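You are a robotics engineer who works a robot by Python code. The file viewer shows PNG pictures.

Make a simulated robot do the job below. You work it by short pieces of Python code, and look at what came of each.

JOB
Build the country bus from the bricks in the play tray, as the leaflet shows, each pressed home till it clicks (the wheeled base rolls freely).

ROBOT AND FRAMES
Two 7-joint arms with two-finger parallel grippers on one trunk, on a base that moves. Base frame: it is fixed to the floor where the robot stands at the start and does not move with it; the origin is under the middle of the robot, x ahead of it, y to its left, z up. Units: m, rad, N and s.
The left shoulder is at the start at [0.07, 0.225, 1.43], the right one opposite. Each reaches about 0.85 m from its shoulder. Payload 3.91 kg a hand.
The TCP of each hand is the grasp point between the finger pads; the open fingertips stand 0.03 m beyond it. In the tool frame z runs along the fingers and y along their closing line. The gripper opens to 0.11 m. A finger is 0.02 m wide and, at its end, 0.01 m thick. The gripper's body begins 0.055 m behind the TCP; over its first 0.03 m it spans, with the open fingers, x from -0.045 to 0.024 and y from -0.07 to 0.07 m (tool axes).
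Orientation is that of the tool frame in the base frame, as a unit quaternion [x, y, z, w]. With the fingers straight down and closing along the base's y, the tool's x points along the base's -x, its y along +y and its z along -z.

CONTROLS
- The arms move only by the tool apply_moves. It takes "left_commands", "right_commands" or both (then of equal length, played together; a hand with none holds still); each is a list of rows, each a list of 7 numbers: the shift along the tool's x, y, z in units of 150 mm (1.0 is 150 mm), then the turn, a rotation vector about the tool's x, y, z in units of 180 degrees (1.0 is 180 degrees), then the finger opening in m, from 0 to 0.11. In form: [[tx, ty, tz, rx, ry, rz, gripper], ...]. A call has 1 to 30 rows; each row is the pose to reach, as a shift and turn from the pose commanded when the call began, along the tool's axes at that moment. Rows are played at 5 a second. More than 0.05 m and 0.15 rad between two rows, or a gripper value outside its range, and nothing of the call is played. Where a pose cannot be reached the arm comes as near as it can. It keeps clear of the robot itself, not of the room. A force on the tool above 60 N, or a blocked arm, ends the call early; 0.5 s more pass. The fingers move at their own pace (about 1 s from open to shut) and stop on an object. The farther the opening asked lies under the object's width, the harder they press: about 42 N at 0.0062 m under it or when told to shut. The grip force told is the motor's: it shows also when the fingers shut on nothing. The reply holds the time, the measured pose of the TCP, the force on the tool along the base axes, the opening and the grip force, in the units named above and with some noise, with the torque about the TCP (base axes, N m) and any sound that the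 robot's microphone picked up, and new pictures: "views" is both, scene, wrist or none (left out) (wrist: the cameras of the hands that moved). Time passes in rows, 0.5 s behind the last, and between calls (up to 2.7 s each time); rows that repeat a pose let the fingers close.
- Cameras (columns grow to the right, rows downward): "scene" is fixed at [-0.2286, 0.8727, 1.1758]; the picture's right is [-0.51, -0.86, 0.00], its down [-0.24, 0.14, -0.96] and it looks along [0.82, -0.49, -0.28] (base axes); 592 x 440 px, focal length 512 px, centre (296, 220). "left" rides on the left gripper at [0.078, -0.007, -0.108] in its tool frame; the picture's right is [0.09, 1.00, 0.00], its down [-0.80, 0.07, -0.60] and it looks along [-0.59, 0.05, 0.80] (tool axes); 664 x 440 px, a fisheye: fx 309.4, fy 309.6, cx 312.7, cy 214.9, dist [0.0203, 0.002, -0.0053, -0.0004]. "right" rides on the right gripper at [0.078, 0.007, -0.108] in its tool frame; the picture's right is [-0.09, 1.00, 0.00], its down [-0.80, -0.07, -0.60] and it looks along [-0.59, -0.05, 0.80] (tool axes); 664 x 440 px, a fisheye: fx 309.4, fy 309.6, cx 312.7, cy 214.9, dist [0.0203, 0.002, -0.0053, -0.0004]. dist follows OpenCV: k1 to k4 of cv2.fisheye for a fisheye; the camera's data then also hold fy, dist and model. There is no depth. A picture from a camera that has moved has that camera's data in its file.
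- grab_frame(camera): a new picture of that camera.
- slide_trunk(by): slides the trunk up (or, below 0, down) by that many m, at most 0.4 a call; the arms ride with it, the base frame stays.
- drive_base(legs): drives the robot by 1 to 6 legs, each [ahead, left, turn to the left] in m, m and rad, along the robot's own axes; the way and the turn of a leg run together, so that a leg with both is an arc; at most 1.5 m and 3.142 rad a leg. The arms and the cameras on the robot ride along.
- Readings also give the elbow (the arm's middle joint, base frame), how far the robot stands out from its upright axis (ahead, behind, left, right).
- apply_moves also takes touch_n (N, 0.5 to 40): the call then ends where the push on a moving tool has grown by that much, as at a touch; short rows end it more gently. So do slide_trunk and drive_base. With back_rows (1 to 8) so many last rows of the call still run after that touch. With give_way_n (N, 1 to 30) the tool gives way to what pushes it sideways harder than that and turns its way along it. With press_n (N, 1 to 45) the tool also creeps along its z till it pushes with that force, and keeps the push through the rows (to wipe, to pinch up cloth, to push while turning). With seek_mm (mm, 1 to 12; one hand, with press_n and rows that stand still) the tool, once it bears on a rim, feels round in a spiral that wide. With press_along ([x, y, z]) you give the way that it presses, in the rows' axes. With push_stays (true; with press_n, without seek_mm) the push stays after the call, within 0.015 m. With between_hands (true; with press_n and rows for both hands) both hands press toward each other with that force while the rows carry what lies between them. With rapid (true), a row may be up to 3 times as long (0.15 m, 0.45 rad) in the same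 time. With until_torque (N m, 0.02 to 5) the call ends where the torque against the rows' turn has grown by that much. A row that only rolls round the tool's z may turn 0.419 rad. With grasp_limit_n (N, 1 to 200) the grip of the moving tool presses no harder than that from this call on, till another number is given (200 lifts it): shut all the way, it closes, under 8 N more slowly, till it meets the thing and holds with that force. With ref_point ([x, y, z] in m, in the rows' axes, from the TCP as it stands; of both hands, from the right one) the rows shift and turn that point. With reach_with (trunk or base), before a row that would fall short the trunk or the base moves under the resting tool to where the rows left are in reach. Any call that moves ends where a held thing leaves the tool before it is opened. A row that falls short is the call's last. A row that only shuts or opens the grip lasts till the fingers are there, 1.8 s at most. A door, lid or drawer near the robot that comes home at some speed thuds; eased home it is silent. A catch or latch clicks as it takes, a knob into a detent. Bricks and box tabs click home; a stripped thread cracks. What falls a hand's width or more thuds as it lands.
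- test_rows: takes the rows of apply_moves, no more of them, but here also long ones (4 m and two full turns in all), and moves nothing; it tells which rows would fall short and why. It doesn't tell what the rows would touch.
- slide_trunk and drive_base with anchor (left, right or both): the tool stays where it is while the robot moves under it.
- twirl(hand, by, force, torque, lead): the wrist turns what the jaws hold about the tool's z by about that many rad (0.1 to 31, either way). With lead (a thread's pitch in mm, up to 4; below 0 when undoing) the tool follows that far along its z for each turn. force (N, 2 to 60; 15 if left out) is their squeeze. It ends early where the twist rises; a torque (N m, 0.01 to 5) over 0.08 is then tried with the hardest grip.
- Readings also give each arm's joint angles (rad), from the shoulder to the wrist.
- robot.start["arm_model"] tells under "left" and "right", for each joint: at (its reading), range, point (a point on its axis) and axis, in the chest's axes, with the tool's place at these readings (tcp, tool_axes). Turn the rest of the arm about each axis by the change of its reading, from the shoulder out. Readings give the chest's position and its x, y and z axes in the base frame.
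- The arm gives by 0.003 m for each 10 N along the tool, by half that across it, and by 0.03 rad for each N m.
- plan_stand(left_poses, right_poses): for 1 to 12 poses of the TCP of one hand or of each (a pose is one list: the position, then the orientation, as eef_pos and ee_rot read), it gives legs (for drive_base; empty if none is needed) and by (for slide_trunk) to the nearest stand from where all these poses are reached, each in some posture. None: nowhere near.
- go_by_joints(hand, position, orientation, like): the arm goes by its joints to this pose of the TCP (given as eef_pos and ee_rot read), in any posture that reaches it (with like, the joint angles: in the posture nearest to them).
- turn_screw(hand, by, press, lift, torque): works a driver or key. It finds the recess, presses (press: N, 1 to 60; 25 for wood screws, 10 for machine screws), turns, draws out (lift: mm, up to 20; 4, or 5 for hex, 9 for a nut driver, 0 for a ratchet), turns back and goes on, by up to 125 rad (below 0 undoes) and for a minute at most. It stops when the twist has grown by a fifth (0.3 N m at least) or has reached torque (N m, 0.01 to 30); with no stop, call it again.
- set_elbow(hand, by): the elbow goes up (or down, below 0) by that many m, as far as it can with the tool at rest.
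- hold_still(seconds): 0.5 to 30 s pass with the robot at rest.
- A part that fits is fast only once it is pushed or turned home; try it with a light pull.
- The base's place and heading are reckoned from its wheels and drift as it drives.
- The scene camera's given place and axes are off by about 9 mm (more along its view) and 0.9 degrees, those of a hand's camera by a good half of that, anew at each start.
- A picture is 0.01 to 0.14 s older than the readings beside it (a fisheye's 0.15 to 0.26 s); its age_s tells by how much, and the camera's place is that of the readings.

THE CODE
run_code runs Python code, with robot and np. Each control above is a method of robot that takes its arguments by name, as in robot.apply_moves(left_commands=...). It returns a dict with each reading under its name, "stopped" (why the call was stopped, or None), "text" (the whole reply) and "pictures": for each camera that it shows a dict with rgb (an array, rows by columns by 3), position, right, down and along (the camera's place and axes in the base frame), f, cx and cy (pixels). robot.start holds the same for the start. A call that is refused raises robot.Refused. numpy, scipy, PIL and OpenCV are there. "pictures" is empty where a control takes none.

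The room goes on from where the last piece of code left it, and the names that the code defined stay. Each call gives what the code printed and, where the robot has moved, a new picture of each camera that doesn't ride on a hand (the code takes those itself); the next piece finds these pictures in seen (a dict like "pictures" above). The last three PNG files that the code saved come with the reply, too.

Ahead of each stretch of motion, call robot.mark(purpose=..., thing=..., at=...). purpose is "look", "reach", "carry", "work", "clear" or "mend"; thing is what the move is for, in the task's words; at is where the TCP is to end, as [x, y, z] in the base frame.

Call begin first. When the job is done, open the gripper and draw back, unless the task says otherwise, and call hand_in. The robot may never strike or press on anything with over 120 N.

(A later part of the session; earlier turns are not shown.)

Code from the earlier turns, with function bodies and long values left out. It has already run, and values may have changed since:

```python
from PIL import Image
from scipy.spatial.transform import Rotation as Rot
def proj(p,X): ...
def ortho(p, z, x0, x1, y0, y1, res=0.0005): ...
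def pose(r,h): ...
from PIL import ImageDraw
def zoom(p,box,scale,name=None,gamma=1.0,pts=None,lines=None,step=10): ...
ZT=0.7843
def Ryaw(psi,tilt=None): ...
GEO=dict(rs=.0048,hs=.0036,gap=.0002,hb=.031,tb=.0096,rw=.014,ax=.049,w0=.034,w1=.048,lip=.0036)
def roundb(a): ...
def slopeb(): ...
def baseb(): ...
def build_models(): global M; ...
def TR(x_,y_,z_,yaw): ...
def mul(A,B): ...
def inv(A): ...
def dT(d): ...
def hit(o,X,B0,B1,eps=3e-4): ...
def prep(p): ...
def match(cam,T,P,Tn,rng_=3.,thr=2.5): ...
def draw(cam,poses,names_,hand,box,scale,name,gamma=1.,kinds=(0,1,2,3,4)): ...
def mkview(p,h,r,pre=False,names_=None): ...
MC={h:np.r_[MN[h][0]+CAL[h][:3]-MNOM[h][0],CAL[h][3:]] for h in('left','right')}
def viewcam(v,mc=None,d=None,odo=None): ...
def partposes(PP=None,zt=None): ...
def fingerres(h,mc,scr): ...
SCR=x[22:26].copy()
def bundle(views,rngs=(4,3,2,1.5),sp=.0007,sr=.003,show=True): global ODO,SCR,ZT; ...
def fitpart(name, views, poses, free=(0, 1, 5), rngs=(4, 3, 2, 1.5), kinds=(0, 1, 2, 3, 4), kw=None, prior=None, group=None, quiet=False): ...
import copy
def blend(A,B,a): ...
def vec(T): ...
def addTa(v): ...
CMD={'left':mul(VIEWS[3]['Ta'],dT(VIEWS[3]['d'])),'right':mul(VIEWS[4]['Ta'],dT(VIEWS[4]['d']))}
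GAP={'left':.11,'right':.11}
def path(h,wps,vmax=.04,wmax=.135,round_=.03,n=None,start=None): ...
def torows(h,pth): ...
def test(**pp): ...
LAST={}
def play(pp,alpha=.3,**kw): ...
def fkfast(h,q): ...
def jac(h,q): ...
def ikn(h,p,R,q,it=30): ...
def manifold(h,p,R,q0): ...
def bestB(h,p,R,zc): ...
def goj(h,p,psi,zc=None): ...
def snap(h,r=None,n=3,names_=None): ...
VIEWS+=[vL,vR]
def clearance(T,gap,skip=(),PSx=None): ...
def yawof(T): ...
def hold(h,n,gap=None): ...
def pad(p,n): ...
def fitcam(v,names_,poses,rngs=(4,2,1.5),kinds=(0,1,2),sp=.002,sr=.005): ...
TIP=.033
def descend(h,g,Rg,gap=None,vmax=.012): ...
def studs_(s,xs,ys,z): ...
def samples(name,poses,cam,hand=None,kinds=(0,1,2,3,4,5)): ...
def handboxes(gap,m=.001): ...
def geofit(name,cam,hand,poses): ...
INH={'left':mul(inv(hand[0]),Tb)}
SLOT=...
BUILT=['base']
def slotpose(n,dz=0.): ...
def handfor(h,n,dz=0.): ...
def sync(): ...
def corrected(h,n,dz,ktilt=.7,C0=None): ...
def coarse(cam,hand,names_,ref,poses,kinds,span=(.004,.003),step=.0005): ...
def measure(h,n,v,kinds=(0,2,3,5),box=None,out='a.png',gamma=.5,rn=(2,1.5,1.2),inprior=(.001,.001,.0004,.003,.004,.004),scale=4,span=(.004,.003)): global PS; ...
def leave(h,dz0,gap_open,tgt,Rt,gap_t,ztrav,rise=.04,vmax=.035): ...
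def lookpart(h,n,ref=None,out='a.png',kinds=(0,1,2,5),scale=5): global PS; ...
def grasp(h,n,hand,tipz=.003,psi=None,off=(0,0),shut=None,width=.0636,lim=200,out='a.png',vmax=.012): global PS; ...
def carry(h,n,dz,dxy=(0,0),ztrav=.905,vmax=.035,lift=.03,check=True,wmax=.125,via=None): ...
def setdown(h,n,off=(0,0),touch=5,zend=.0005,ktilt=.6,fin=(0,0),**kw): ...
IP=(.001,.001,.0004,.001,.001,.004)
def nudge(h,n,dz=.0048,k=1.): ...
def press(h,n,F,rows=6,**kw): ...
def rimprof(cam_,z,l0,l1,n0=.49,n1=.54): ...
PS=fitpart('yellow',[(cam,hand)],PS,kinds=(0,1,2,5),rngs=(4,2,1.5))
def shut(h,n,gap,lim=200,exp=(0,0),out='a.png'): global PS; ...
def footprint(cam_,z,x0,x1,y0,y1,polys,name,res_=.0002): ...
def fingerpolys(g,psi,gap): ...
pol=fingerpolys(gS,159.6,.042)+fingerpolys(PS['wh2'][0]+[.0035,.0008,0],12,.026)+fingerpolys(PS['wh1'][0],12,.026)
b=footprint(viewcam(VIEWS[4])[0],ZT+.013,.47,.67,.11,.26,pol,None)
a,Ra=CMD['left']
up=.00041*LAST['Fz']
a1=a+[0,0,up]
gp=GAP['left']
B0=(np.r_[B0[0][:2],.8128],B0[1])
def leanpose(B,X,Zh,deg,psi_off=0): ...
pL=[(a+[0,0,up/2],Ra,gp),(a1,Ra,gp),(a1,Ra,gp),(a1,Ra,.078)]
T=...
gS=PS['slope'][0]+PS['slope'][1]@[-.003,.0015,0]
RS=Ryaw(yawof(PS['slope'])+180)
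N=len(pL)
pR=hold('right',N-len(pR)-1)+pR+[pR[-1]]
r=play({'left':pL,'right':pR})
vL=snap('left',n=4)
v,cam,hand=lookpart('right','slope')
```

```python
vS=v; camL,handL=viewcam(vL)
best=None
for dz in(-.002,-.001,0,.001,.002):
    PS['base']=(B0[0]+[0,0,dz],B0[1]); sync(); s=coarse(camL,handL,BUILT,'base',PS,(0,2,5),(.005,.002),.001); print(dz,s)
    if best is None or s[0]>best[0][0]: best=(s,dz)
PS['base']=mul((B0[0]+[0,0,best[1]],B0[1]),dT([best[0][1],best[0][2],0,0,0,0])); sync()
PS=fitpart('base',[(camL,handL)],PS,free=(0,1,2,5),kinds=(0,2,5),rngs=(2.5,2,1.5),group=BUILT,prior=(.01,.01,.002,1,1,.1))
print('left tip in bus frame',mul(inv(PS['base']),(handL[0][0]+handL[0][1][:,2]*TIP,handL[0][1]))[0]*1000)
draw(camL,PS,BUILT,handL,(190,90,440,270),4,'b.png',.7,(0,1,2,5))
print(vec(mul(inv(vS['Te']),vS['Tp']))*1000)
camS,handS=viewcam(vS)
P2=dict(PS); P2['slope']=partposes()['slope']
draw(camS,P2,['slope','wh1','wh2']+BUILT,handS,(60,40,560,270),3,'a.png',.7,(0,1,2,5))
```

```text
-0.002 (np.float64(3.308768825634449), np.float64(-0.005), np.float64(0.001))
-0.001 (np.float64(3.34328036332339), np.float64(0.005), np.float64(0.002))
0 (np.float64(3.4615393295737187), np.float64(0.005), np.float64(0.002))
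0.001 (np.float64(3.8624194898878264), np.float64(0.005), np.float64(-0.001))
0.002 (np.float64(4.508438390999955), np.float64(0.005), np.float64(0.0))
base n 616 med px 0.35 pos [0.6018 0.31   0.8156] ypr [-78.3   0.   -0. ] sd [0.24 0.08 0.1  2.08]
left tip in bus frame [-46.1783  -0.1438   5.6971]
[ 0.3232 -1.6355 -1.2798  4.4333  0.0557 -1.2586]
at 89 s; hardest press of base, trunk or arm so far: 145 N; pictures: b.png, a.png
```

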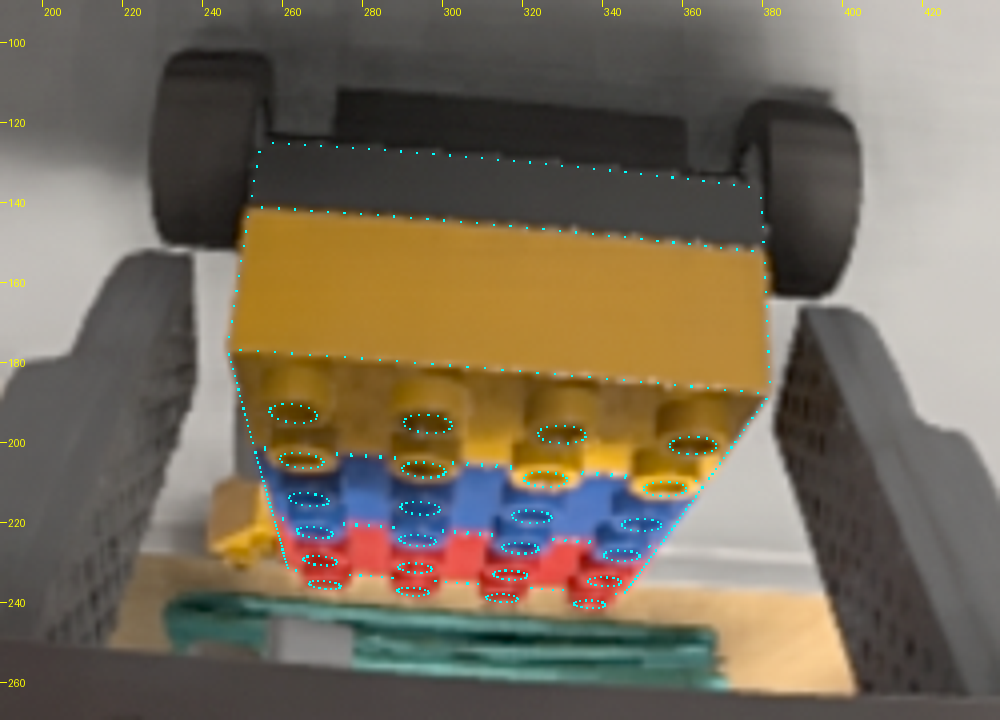

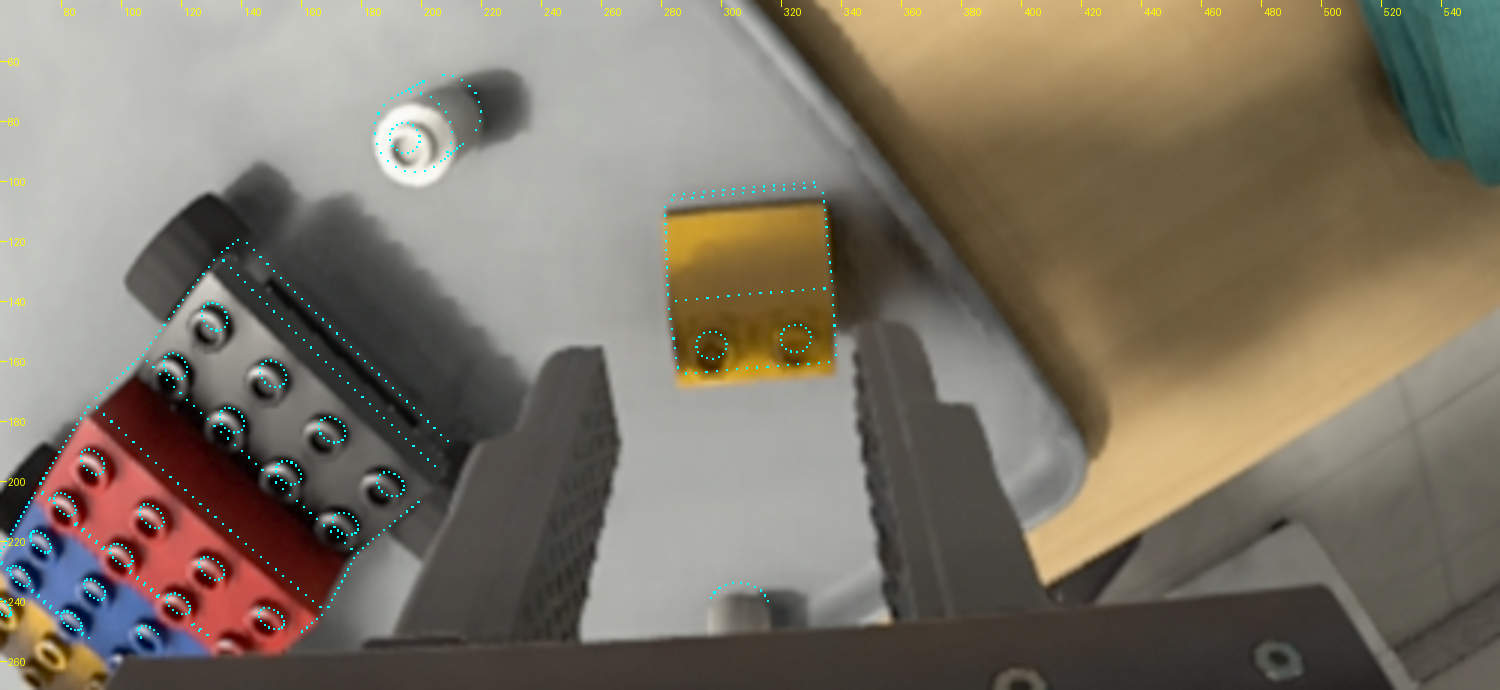

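```python
BUS_L=PS['base']
CMD['right']=(handS[0][0].copy(),blend(CMD['right'],handS[0],.5)[1])
RS=Ryaw(yawof(PS['slope'])+180); gS=PS['slope'][0]+PS['slope'][1]@[-.003,.0015,0]+[0,0,TIP+.007]
a=CMD['right'][0]; m=np.r_[gS[:2],a[2]-.012]
robot.mark(purpose='work',thing='wheeled base',at=list(CMD['left'][0]))
r=play({'left':hold('left',1,.058)})
robot.mark(purpose='reach',thing='yellow slope brick',at=list(gS))
r=play({'right':descend('right',gS,RS,vmax=.006)},touch_n=4)
v=snap('right'); cam,hand=viewcam(v)
PS=fitpart('slope',[(cam,hand)],PS,kinds=(0,1,2,5),rngs=(4,2,1.5),free=(0,1,2,5),prior=(.01,.01,.002,1,1,.1))
print('slope in hand',mul(inv(hand[0]),PS['slope'])[0]*1000)
draw(cam,PS,['slope'],hand,(220,100,420,240),6,'a.png',.7,(0,1,2,5))
```

```text
left rows 1 err mm [-0.2  0.2 -0.7] mrad [ 2.4  0.1 -2.9]
t=90.3 stopped=None
 left p=[0.5882 0.3745 0.8479] ypr=[-80.3  -6.7 -34.3] F=[-0.1, 0.5, 0.4] gap=0.0629 grip=32.8 q=[1.285, 0.593, -1.848, 1.477, -0.653, 0.209, 0.885]
 right p=[0.5821 0.177  0.8585] ypr=[159.4   0.1   0. ] F=[0.5, 0.2, 0.2] gap=0.0399 grip=0.0 q=[1.62, 0.56, -2.161, 1.716, -1.011, -0.024, 0.122]
  | left joints allow a turn about the tool's z of: [4.363, -2.443]
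  | chest position: [0.1127, 0.2432, 1.2698]
right rows 9 err mm [ 0.1 -1.2  1.4] mrad [0.4 2.  2.5]
t=92.6 stopped=None
 left p=[0.5881 0.3746 0.8479] ypr=[-80.2  -6.7 -34.3] F=[0.2, 0.2, 1.2] gap=0.0629 grip=32.9 q=[1.285, 0.593, -1.848, 1.478, -0.653, 0.208, 0.885]
 right p=[0.5813 0.1758 0.8232] ypr=[159.4   0.1   0. ] F=[0.3, -0.3, 0.9] gap=0.0399 grip=0.0 q=[1.538, 0.529, -2.182, 1.639, -0.951, -0.056, 0.086]
  | right joints allow a turn about the tool's z of: [3.142, -3.316]
  | chest position: [0.1128, 0.2433, 1.2698]
slope n 114 med px 0.42 pos [0.5839 0.1736 0.782 ] ypr [-21.44   0.    -0.  ] sd [0.43 0.09 0.68 8.7 ]
slope in hand [ 2.9757  2.3722 41.1109]
at 93 s; hardest press of base, trunk or arm so far: 145 N; pictures: scene, a.png
```

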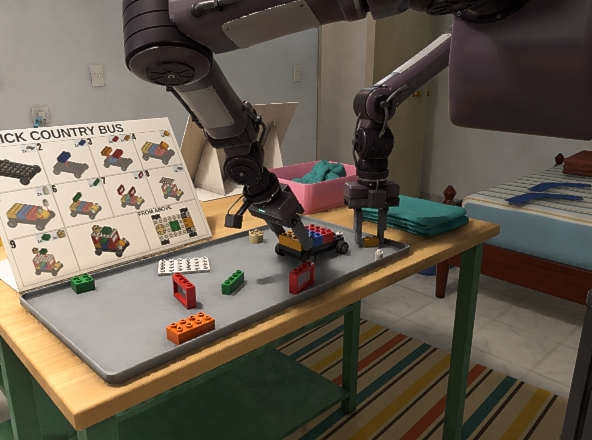

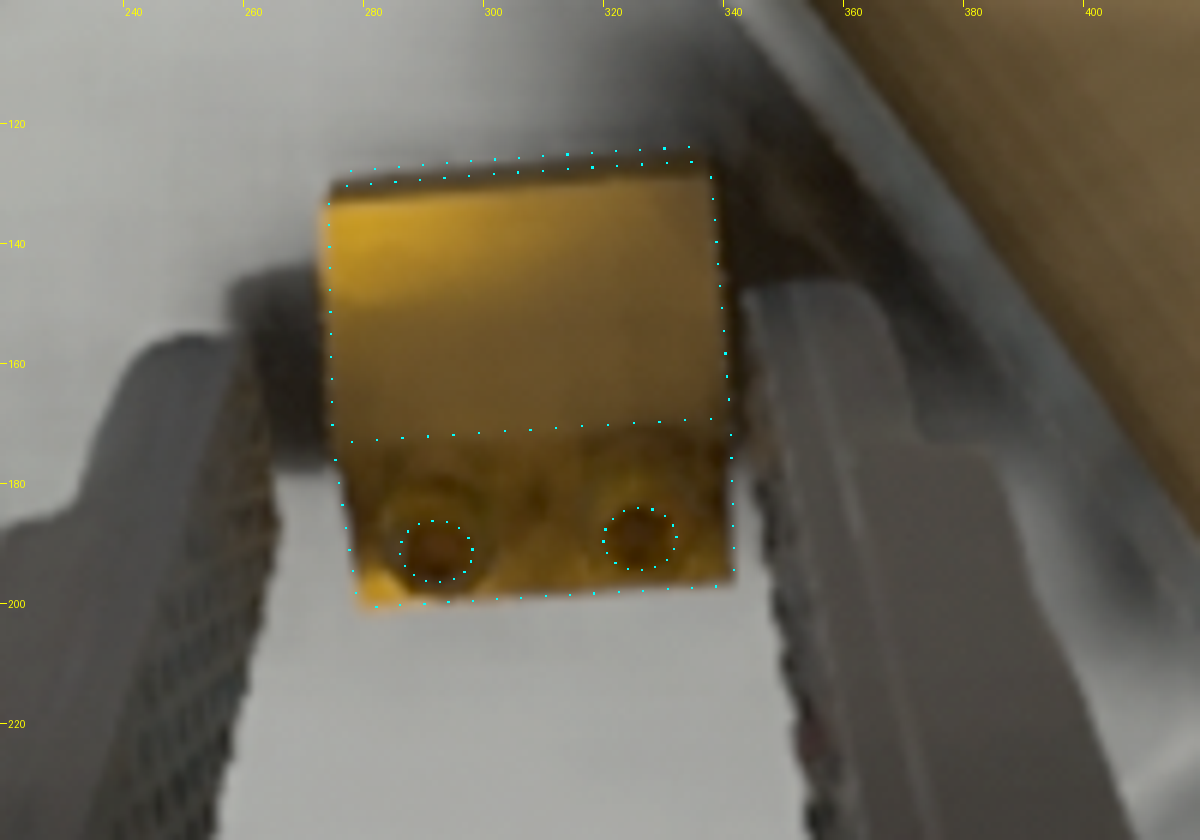

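```python
GEO['lip']=.005; build_models()
r=shut('right','slope',.014,out=None)
v=snap('right',n=6); cam,hand=viewcam(v)
for lip in(.0036,.0048,.006):
    GEO['lip']=lip; build_models(); print(lip)
    P2=fitpart('slope',[(cam,hand)],PS,kinds=(0,1,2,5),rngs=(2.5,2,1.5),free=(0,1,2,5),prior=(.01,.01,.001,1,1,.1)); print(mul(inv(hand[0]),P2['slope'])[0]*1000)
GEO['lip']=.0048; build_models()
PS=fitpart('slope',[(cam,hand)],PS,kinds=(0,1,2,5),rngs=(2.5,2,1.5),free=(0,1,2,5),prior=(.01,.01,.001,1,1,.1)); INH['right']=mul(inv(hand[0]),PS['slope'])
draw(cam,PS,['slope'],hand,(240,110,380,220),8,'a.png',.6,(0,1,2,3,5))
```

```text
right rows 1 err mm [ 0.6 -0.5  0.4] mrad [0.3 1.4 1.7]
t=93.3 stopped=None
 left p=[0.5881 0.3745 0.8479] ypr=[-80.2  -6.7 -34.3] F=[-0.3, 1.5, -0.1] gap=0.0629 grip=32.5 q=[1.285, 0.593, -1.848, 1.478, -0.653, 0.208, 0.885]
 right p=[0.5818 0.1761 0.8226] ypr=[159.4   0.1   0. ] F=[0.5, -0.1, -0.2] gap=0.0304 grip=42.1 q=[1.538, 0.529, -2.182, 1.642, -0.949, -0.059, 0.089]
  | right joints allow a turn about the tool's z of: [3.142, -3.316]
  | chest position: [0.1128, 0.2433, 1.2698]
slope n 105 med px 0.42 pos [0.5852 0.1759 0.7817] ypr [-19.8   0.   -0. ] sd [0.25 0.12 0.43 9.66]
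in hand [ 2.75 -0.41 40.65] axes [[1.0, -0.015, -0.002], [-0.015, -1.0, -0.003], [-0.002, 0.003, -1.0]]
0.0036
slope n 102 med px 0.41 pos [0.5854 0.1758 0.7818] ypr [-20.33   0.    -0.  ] sd [ 0.37  0.14  0.6  11.09]
[ 2.99   -0.426  40.5145]
0.0048
slope n 108 med px 0.46 pos [0.585  0.176  0.7813] ypr [-20.   0.  -0.] sd [ 0.31  0.14  0.56 10.88]
[ 2.5485 -0.3981 41.0058]
0.006
slope n 110 med px 0.36 pos [0.5852 0.1758 0.7817] ypr [-20.73   0.    -0.  ] sd [0.25 0.12 0.49 8.99]
[ 2.8428 -0.2866 40.688 ]
slope n 108 med px 0.46 pos [0.585  0.176  0.7813] ypr [-20.   0.  -0.] sd [ 0.31  0.14  0.56 10.88]
at 93 s; hardest press of base, trunk or arm so far: 145 N; pictures: scene, a.png
```

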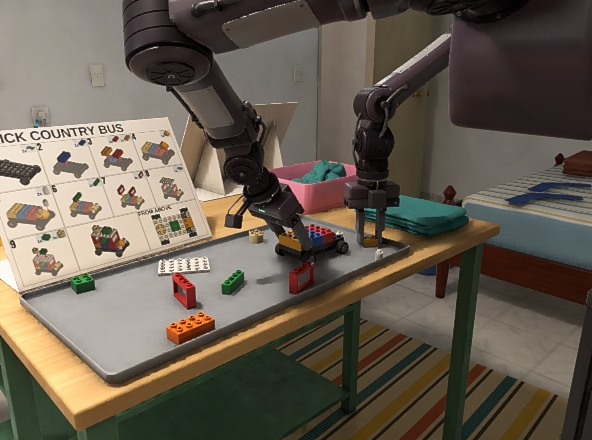

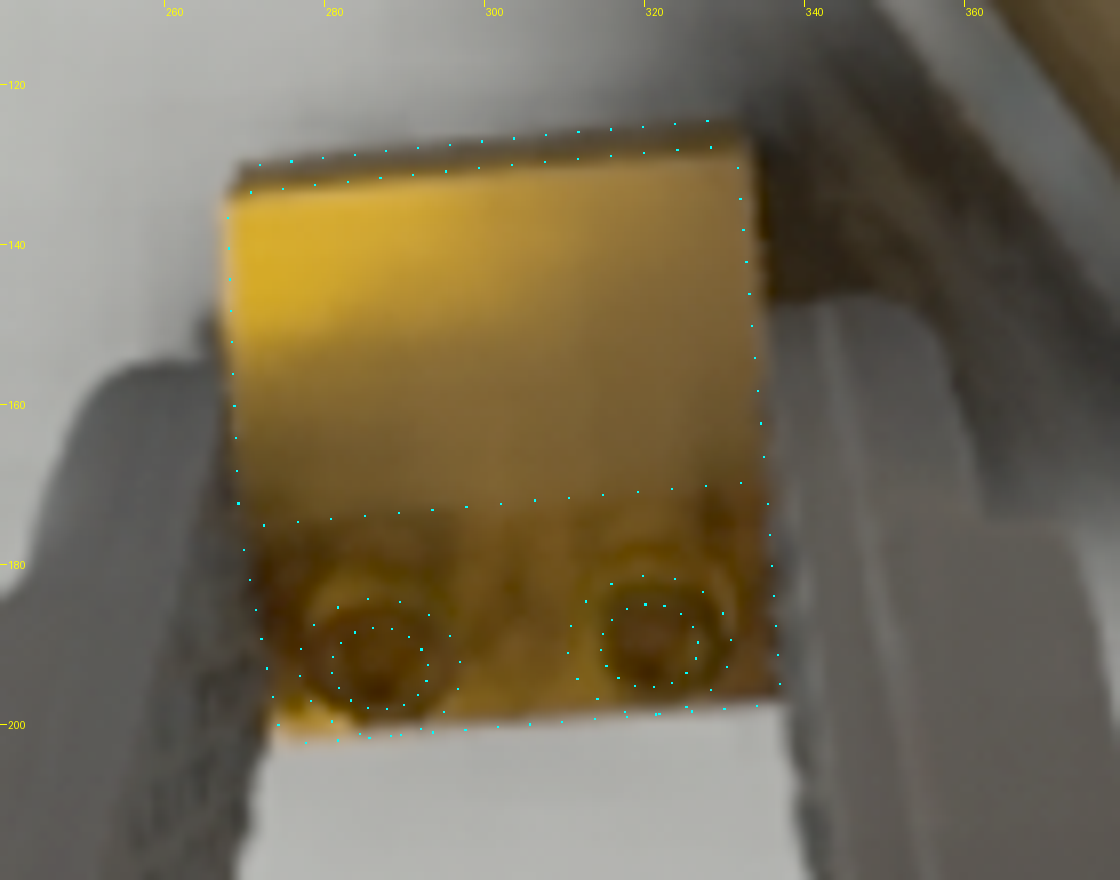

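```python
GEO['lip']=.0064; build_models()
INH['right']=(np.array([.00285,-.0002,.0407]),np.diag([1.,-1,-1]))
PS['base']=(np.r_[BUS_L[0][:2],.8128],BUS_L[1]); sync()
r=carry('right','slope',.032,(.003,0),ztrav=.895,vmax=.03)
vR=snap('right',n=5); cam,hand=measure('right','slope',vR,inprior=(.0006,.0006,.0003,.001,.001,.003),span=(.005,.005),box=(200,60,420,270),scale=5,gamma=.6)
```

```text
every row is in reach
right rows 16 err mm [ 0.2 -0.1 -2.3] mrad [ 1.6 -1.3 -4.4]
t=96.7 stopped=None
 left p=[0.5881 0.3747 0.8479] ypr=[-80.2  -6.7 -34.3] F=[0.4, -0.5, -1.4] gap=0.0629 grip=32.4 q=[1.279, 0.59, -1.852, 1.471, -0.648, 0.208, 0.881]
 right p=[0.6116 0.2627 0.8832] ypr=[101.4  -0.1   0.1] F=[-0.2, 0.4, 0.0] gap=0.0304 grip=42.0 q=[1.499, 0.349, -1.906, 1.449, -1.21, -0.016, 1.105]
  | right joints allow a turn about the tool's z of: [1.92, -4.538]
  | chest position: [0.1123, 0.2438, 1.2725]
slope n 117 med px 0.33 pos [0.6136 0.2608 0.8436] ypr [-78.52  -0.24   0.07] sd [0.16 0.09 0.26 1.   1.   2.8 ]
coarse 4.47 -5.0 1.5
base n 388 med px 0.40 pos [0.6022 0.3156 0.8122] ypr [-77.91   0.    -0.  ] sd [0.19 0.12 0.27 2.65]
slope vs slot: dX 8.00 dY -0.28 dZ 31.38 mm | rx 4.3 ry 0.3 yaw -10.7 mrad
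in hand [ 2.8  -0.27 40.7 ]
at 97 s; hardest press of base, trunk or arm so far: 145 N; pictures: scene, a.png
```

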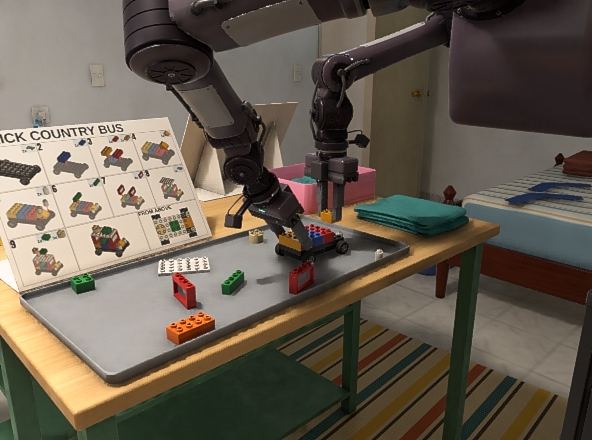

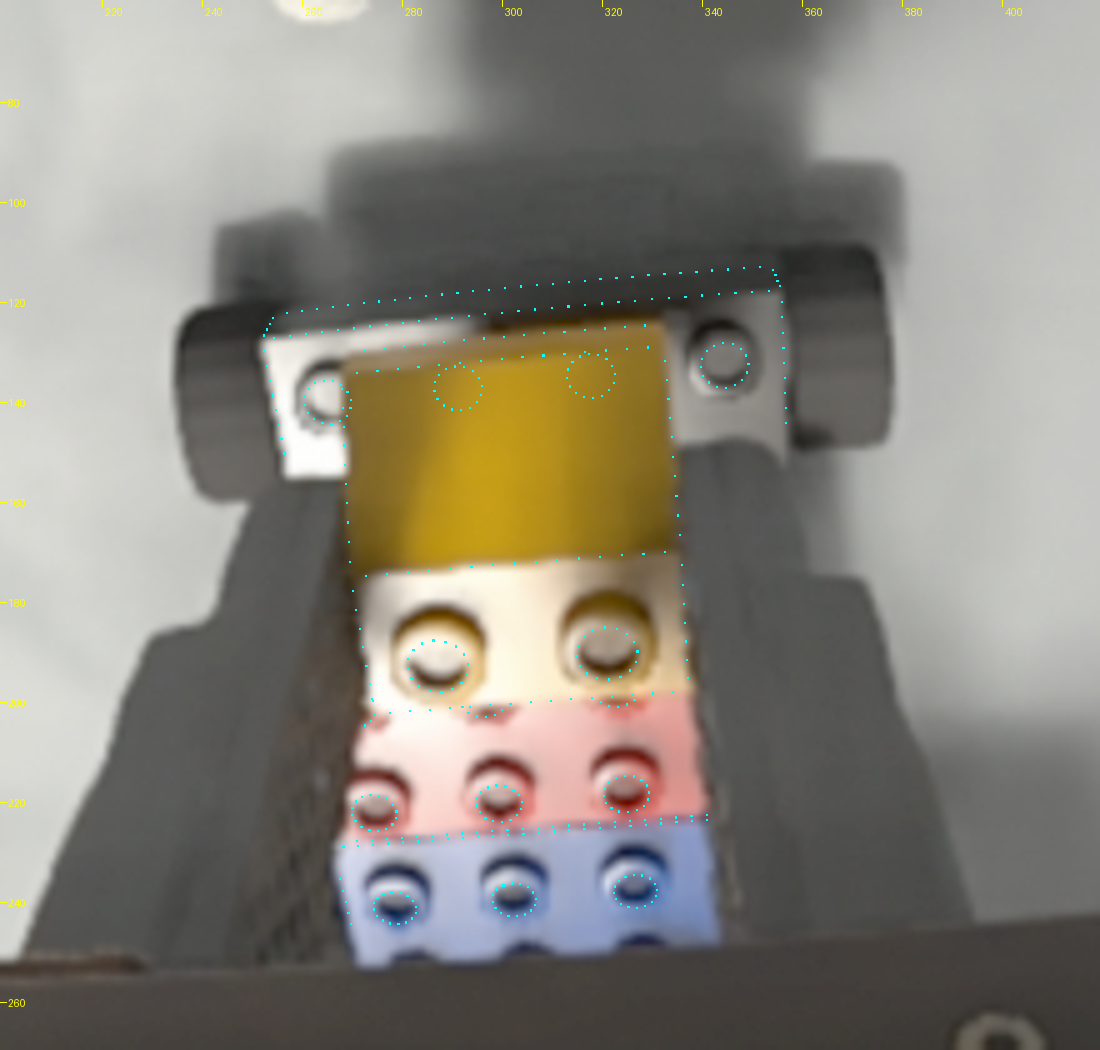

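```python
r=setdown('right','slope',off=(.002,0),fin=(.0003,0))
vR=snap('right',n=5); cam,hand=measure('right','slope',vR,inprior=(.0006,.0006,.0003,.001,.001,.003),box=(200,80,420,270),scale=5,gamma=.6)
```

```text
right rows 14 err mm [1.1 0.6 3.8] mrad [ 0.9  5.1 -2.5]
t=99.8 stopped=stopped in row 13 (right hand): the force on the tool changed by as much as was asked; the commanded pose now lies on the row's line, as far along as the tool got
 left p=[0.5881 0.3746 0.8479] ypr=[-80.2  -6.7 -34.3] F=[0.8, -0.5, -0.1] gap=0.0629 grip=33.4 q=[1.281, 0.59, -1.85, 1.473, -0.648, 0.208, 0.883]
 right p=[0.6113 0.271  0.8569] ypr=[102.1   0.4   0. ] F=[1.3, 0.5, -0.4] gap=0.0304 grip=42.0 q=[1.463, 0.298, -1.944, 1.379, -1.162, -0.012, 1.082]
  | right joints allow a turn about the tool's z of: [2.094, -4.363]
  | chest position: [0.1125, 0.2428, 1.2723]
  | stopped in row 13 (right hand): the force on the tool changed by as much as was asked; the commanded pose now lies on the row's line, as far along as the tool got
hand vs home (bus axes, mm) [-0.36  1.2   3.46]
slope n 120 med px 0.48 pos [0.612  0.2686 0.8175] ypr [-77.89   0.27  -0.02] sd [0.16 0.11 0.26 1.   1.   2.87]
coarse 4.29 -1.0 0.0
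base n 242 med px 0.36 pos [0.602  0.3157 0.8133] ypr [-77.99   0.    -0.  ] sd [0.19 0.15 0.29 3.53]
slope vs slot: dX 0.13 dY -0.02 dZ 4.23 mm | rx -4.6 ry 0.6 yaw 1.8 mrad
in hand [ 2.77 -0.29 40.65]
at 100 s; hardest press of base, trunk or arm so far: 145 N; pictures: scene, a.png
```

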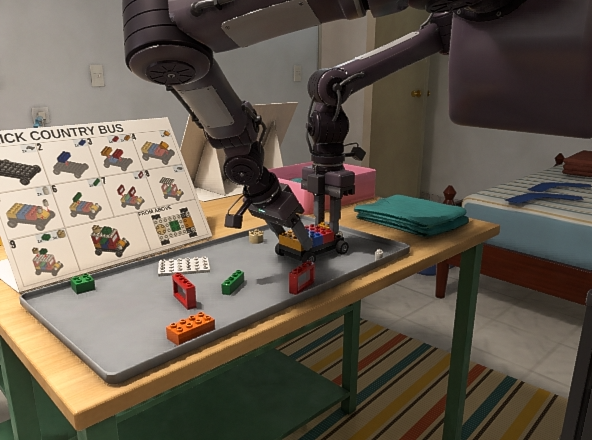

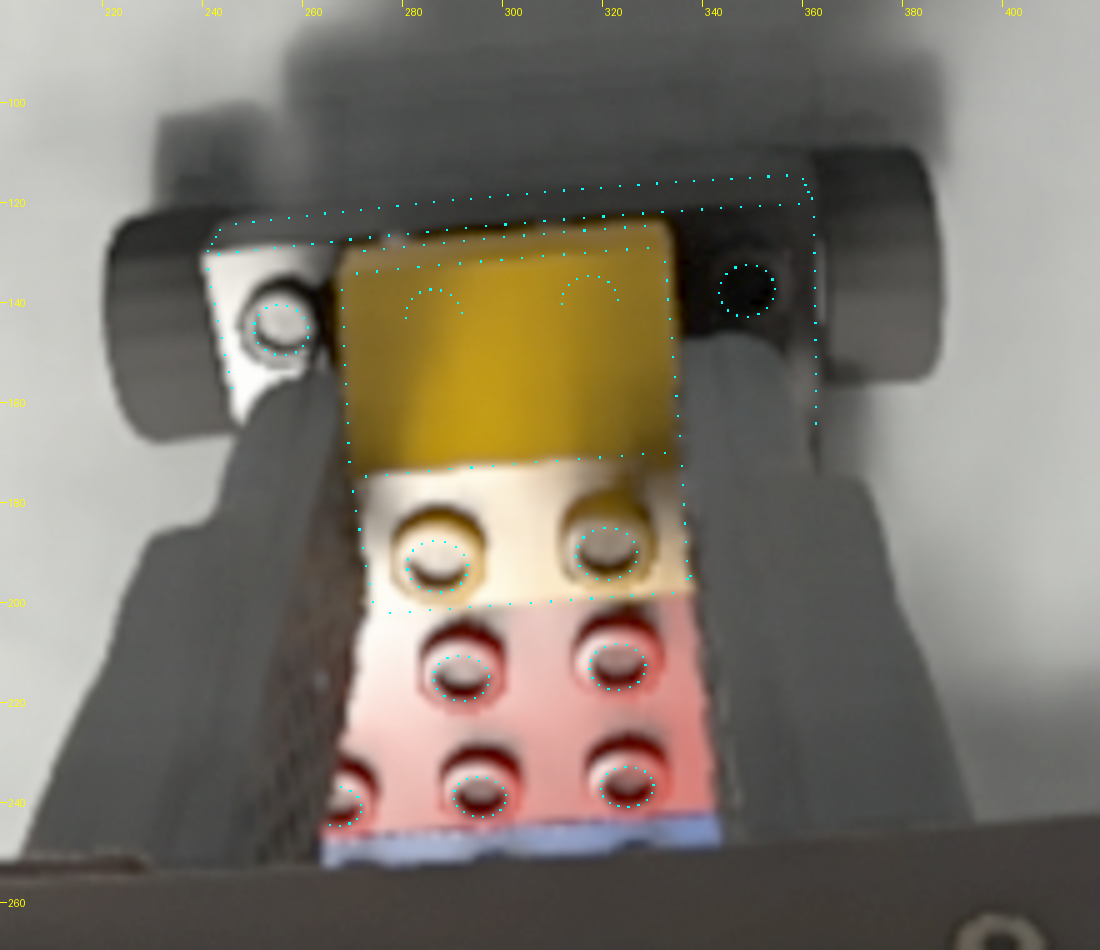

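```python
CMD['right']=(pose(r,'right')[0],CMD['right'][1])
r=press('right','slope',18)
IPR=(.0006,.0006,.0004,.001,.001,.003)
vR=snap('right',n=5); cam,hand=measure('right','slope',vR,inprior=IPR,box=(200,80,420,270),scale=5,gamma=.6)
```

```text
right rows 6 err mm [-0.4  0.3 -3. ] mrad [ 1.3  2.3 -1. ]
t=101.1 stopped=None
 left p=[0.5885 0.3761 0.8484] ypr=[-80.1  -6.8 -34.5] F=[1.5, 1.6, -0.3] gap=0.0629 grip=32.4 q=[1.279, 0.588, -1.85, 1.466, -0.648, 0.209, 0.885]
 right p=[0.6109 0.2713 0.8539] ypr=[102.2   0.3   0.1] F=[-4.3, -2.0, 17.6] gap=0.0304 grip=42.3 q=[1.452, 0.291, -1.946, 1.36, -1.152, -0.012, 1.072]
  | right joints allow a turn about the tool's z of: [2.094, -4.363]
  | chest position: [0.1102, 0.2434, 1.2728]
  | heard: click
sank mm 3.00 hand vs home (bus axes, mm) [-0.74  0.87  0.46] mean F [-2.8, -0.56, 12.76] tq [0.01, 0.07, 0.04]
slope n 123 med px 0.40 pos [0.612  0.269  0.8136] ypr [-77.82   0.09   0.11] sd [0.18 0.11 0.32 1.   1.   2.86]
coarse 4.09 -0.5 0.0
base n 219 med px 0.32 pos [0.6018 0.3156 0.8141] ypr [-77.8   0.   -0. ] sd [0.16 0.17 0.27 3.66]
slope vs slot: dX -0.29 dY 0.09 dZ -0.43 mm | rx -1.1 ry 2.1 yaw -0.4 mrad
in hand [ 2.79 -0.25 40.71]
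at 101 s; hardest press of base, trunk or arm so far: 145 N; pictures: scene, a.png
```

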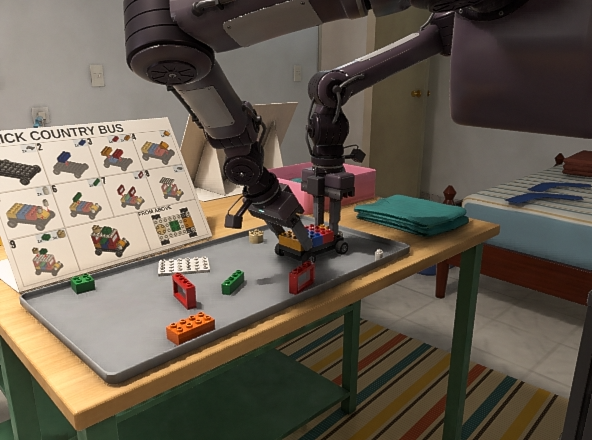

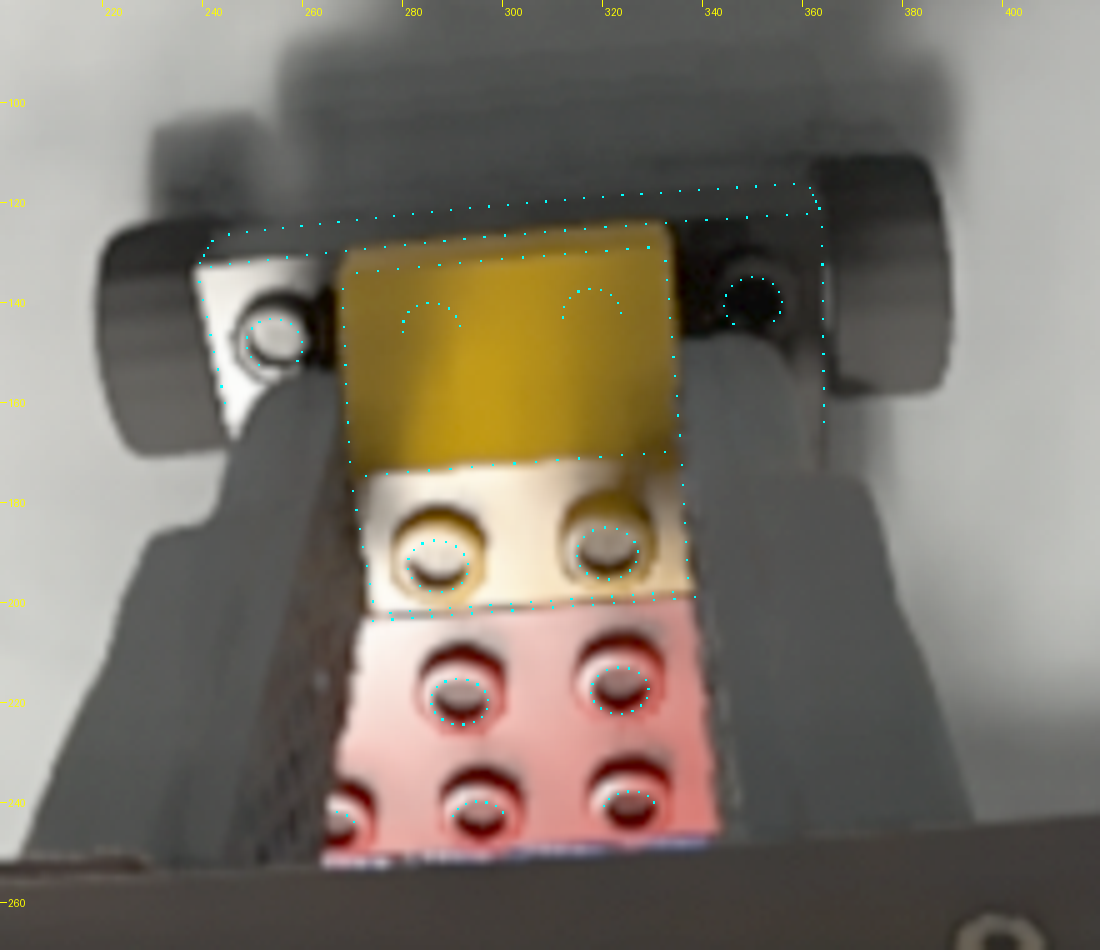

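```python
BUILT.append('slope'); PS['base']=(np.r_[PS['base'][0][:2],.8128],PS['base'][1]); sync()
BY=yawof(PS['base']); PSI=BY+270; Rw=Ryaw(PSI)
g=PS['wh1'][0]+[0,0,.074]-Rw@[.004,0,0]
pR=leave('right',.00041*LAST['Fz'],.04,g,Rw,.03,.88,rise=.022)
test(right=pR)
robot.mark(purpose='reach',thing='white round brick',at=list(g))
r=play({'right':pR})
v,cam,hand=lookpart('right','wh1',kinds=(0,1,2,3,5),scale=10)
draw(cam,PS,['wh1']+BUILT,hand,(60,40,560,270),3,'b.png',.7,(0,1,2,5))
```

```text
every row is in reach
right rows 22 err mm [-0.2 -0.6 -0.8] mrad [-4.2  1.6 -2.7]
t=107.4 stopped=None
 left p=[0.5889 0.3752 0.8478] ypr=[-80.3  -6.7 -34.4] F=[-0.6, -0.9, 0.0] gap=0.0629 grip=32.4 q=[1.279, 0.59, -1.85, 1.471, -0.648, 0.208, 0.881]
 right p=[0.6394 0.2122 0.855 ] ypr=[-168.     0.1   -0.2] F=[0.6, 0.2, 0.5] gap=0.0305 grip=0.1 q=[1.637, 0.351, -2.25, 1.435, -0.934, 0.155, -0.473]
  | right joints allow a turn about the tool's z of: [3.665, -2.618]
  | chest position: [0.1145, 0.2422, 1.2734]
wh1 n 79 med px 0.34 pos [0.6413 0.2142 0.7818] ypr [-0.15  0.   -0.  ] sd [0.16 0.14]
moved by [-2.2  0.5  0. ] hand-cmd [ 0.  -0.1 -0.4]
at 107 s; hardest press of base, trunk or arm so far: 145 N; pictures: scene, a.png, b.png
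```

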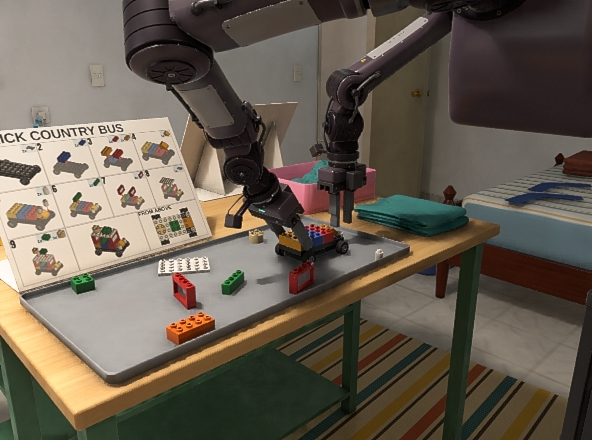

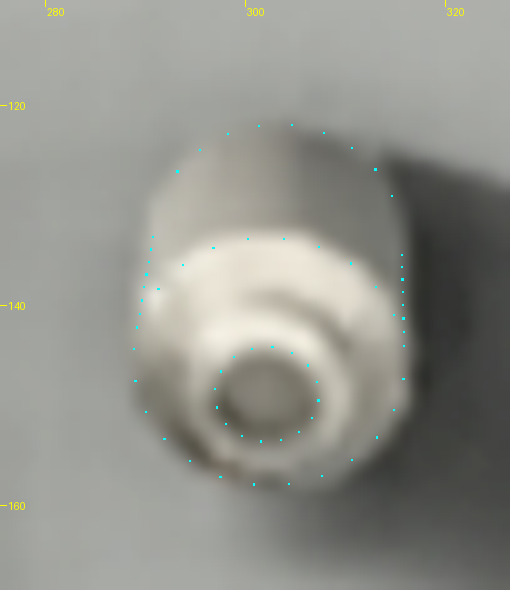

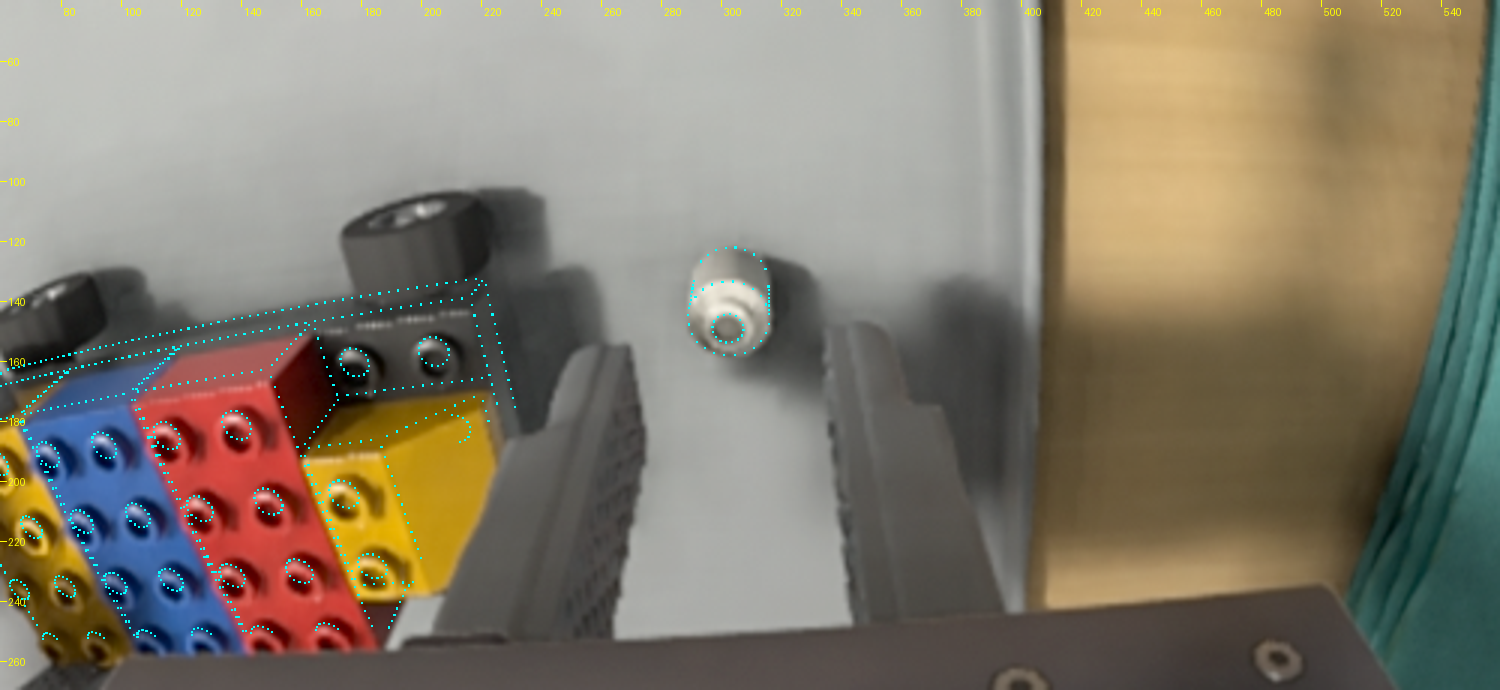

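```python
vW=v; MC0=copy.deepcopy(MC); ZT0=ZT
vS['names']=['slope','wh1','wh2']; vW['names']=['wh1']
for q_ in(vS,vW): q_['d']=np.zeros(6)
VIEWS+=[vS,vW]
bundle(VIEWS,rngs=(6,4,2,1.5),sp=.0007,sr=.002)
print({h:np.round((MC[h]-MC0[h])*1000,2) for h in MC},ZT-ZT0)
print('finger res',np.round(fingerres('right',MC['right'],SCR),1),np.round(fingerres('left',MC['left'],SCR),1),SCR)
```

```text
left 1386 med px 0.23 d [-0.2857 -0.7685 -0.3087] [-0.0666  1.0969  0.1619]
right 1093 med px 0.24 d [0.4071 0.7511 0.3104] [0.8423 1.9533 0.1265]
left 1321 med px 0.22 d [-0.1056  0.0608  0.0536] [-0.7609  0.1223 -1.4471]
left 1109 med px 0.22 d [-0.0447 -1.05    0.4544] [1.5217 1.6152 0.0688]
right 1316 med px 0.20 d [0.0633 0.3878 0.2856] [-0.7449  1.4662  1.0424]
right 452 med px 0.28 d [-0.3741  1.0754 -0.9951] [-3.1981 -2.465  -0.1182]
left 1248 med px 0.20 d [-0.68    0.2663  0.2696] [ 0.3972 -2.2868 -0.2132]
right 227 med px 0.25 d [-0.2851 -0.0825  0.4907] [ 1.1754 -0.5001 -0.1151]
right 202 med px 0.31 d [-0.0493  0.1794 -0.3731] [-0.211  -0.7433 -0.4872]
right 86 med px 0.33 d [ 0.6014  0.4521 -0.4914] [ 0.0337  0.1578 -0.2177]
right 96 med px 0.35 d [ 0.0969 -0.6907 -0.1954] [0.3085 0.0247 0.2356]
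right 47 med px 0.29 d [ 0.8888 -0.0068  0.4921] [0.0031 0.4101 0.0072]
cost 405.3577262152759 MC {'left': array([-0.0001, -0.0016, -0.002 ,  0.0004,  0.0068, -0.0013]), 'right': array([-0.0075,  0.0037,  0.0017,  0.0061, -0.003 , -0.0046])} ZT 0.7830462115851726 ODO [0.0037 0.0035 0.0001]
{'left': array([ 0.06, -0.07,  0.06, -0.37, -0.9 ,  0.12]), 'right': array([-0.04,  0.21,  0.11, -0.61, -0.29,  0.12])} 0.0012498633790651859
finger res [-0.5 -0.8 -0.   0.8 -0.2 -0.9 -0.9  1.7 -0.4  0.   0.5  0.7  0.1 -0.7
 -0.4  0.1] [ 0.8 -0.5  0.5  0.6  0.1 -1.7 -0.4  1.5 -0.1  0.1 -0.  -0.7  0.3  0.3
  0.1  0.4] [ 0.0222 -0.0615  0.0251  0.0458]
at 107 s; hardest press of base, trunk or arm so far: 145 N; pictures: none, as the robot has not moved
```

```python
MC.update(MC0); ZT=ZT0; vW['d']=np.zeros(6); cam,hand=viewcam(vW)
CMD['right']=(hand[0][0].copy(),CMD['right'][1])
r=grasp('right','wh1',hand,tipz=.007,psi=PSI,off=(.004,0),shut=0.,lim=30,vmax=.008)
v=snap('right',n=5); cam,hand=viewcam(v); (t,R),gp=hand
pts=proj(cam,t+np.array([[sx*.01,sy*(gp/2),z_] for sx in(-1,1) for sy in(-1,1) for z_ in(.03,.02,.01,0)])@R.T)
P,_,_=samples('wh1',PS,cam,None,(0,1,2,3,5))
zoom(cam,(250,120,360,230),9,'a.png',.6,pts=np.r_[pts,proj(cam,PS['wh1'][0]+P@PS['wh1'][1].T)])
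```

```text
clear {'wh1': np.float64(6.0), 'slope': np.float64(20.7), 'base': np.float64(14.7)}
right rows 9 err mm [0.4 0.8 0. ] mrad [2.  0.2 1.5]
t=110.8 stopped=None
 left p=[0.5889 0.3752 0.8478] ypr=[-80.3  -6.7 -34.4] F=[0.0, 0.2, 0.6] gap=0.0629 grip=33.1 q=[1.274, 0.592, -1.843, 1.47, -0.651, 0.206, 0.876]
 right p=[0.6378 0.2141 0.8218] ypr=[-167.7    0.     0.1] F=[0.5, 0.1, 0.1] gap=0.0145 grip=25.0 q=[1.539, 0.339, -2.222, 1.363, -0.918, 0.106, -0.517]
  | right joints allow a turn about the tool's z of: [3.84, -2.618]
  | chest position: [0.1145, 0.2421, 1.2738]
wh1 n 62 med px 0.44 pos [0.6416 0.2157 0.7819] ypr [-0.15  0.   -0.  ] sd [0.33 0.15 0.57]
moved by [0.2 1.5 0.1] in hand [ 4.24 -0.17 40.17] axes [[0.977, 0.214, 0.0], [0.214, -0.977, -0.004], [-0.001, 0.004, -1.0]]
at 111 s; hardest press of base, trunk or arm so far: 145 N; pictures: scene, a.png
```

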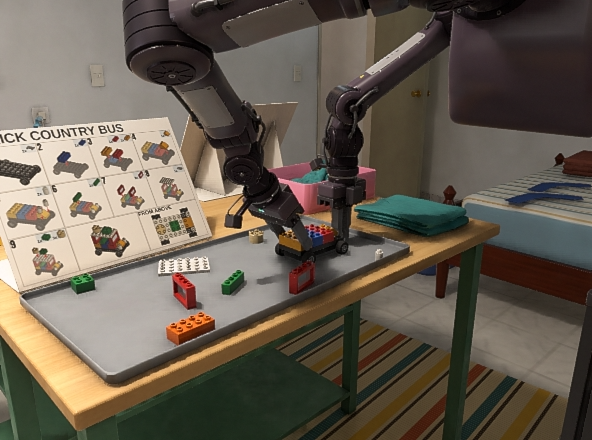

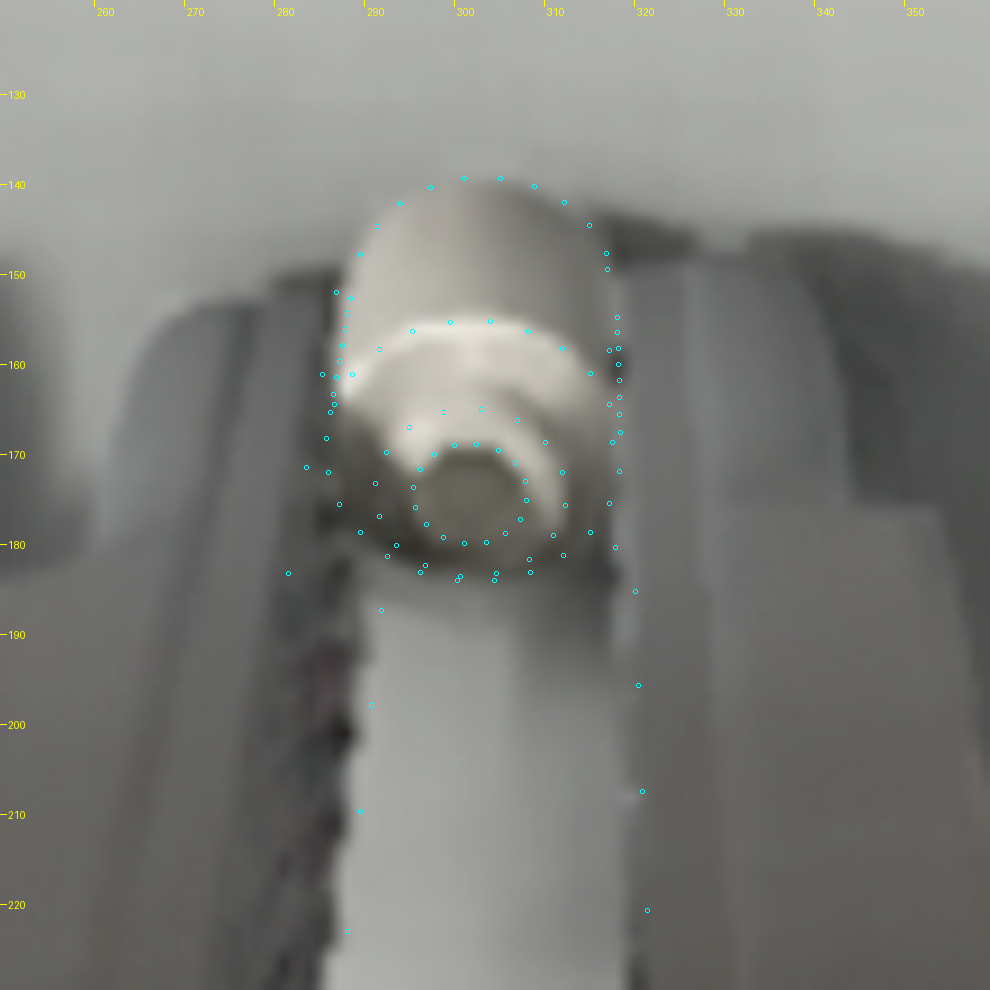

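```python
INH['right']=(INH['right'][0],Ryaw(PSI).T@Rot.from_euler('z',BY,degrees=True).as_matrix())
r=carry('right','wh1',.028,(.001,-.003),ztrav=.893,vmax=.025)
IPW=(.0005,.0005,.0003,.001,.001,.0005)
vR=snap('right',n=5); cam,hand=measure('right','wh1',vR,inprior=IPW,span=(.005,.005),box=(120,30,400,260),scale=4,gamma=.6)
```

```text
every row is in reach
right rows 11 err mm [-0.1 -2.9 -1. ] mrad [2.  0.2 1.5]
t=113.4 stopped=None
 left p=[0.5889 0.3752 0.8478] ypr=[-80.3  -6.7 -34.4] F=[0.7, -0.8, -0.1] gap=0.0629 grip=32.9 q=[1.274, 0.59, -1.843, 1.47, -0.651, 0.206, 0.876]
 right p=[0.5833 0.2503 0.88  ] ypr=[-167.7    0.     0.1] F=[-0.1, -0.9, 0.3] gap=0.0145 grip=24.8 q=[1.637, 0.349, -2.117, 1.614, -1.047, 0.051, -0.326]
  | right joints allow a turn about the tool's z of: [3.491, -2.967]
  | chest position: [0.1143, 0.2422, 1.2738]
wh1 n 62 med px 0.32 pos [0.5881 0.2521 0.8397] ypr [-77.71   0.05   0.21] sd [0.13 0.19 0.28 1.   1.   0.5 ]
coarse 4.74 2.0 -2.0
base n 1207 med px 0.28 pos [0.6002 0.3133 0.8121] ypr [-77.86   0.    -0.  ] sd [0.07 0.06 0.14 1.02]
wh1 vs slot: dX 1.25 dY -0.70 dZ 27.65 mm | rx -0.1 ry 3.8 yaw 2.6 mrad
in hand [ 4.25 -0.18 40.16]
at 113 s; hardest press of base, trunk or arm so far: 145 N; pictures: scene, a.png
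```

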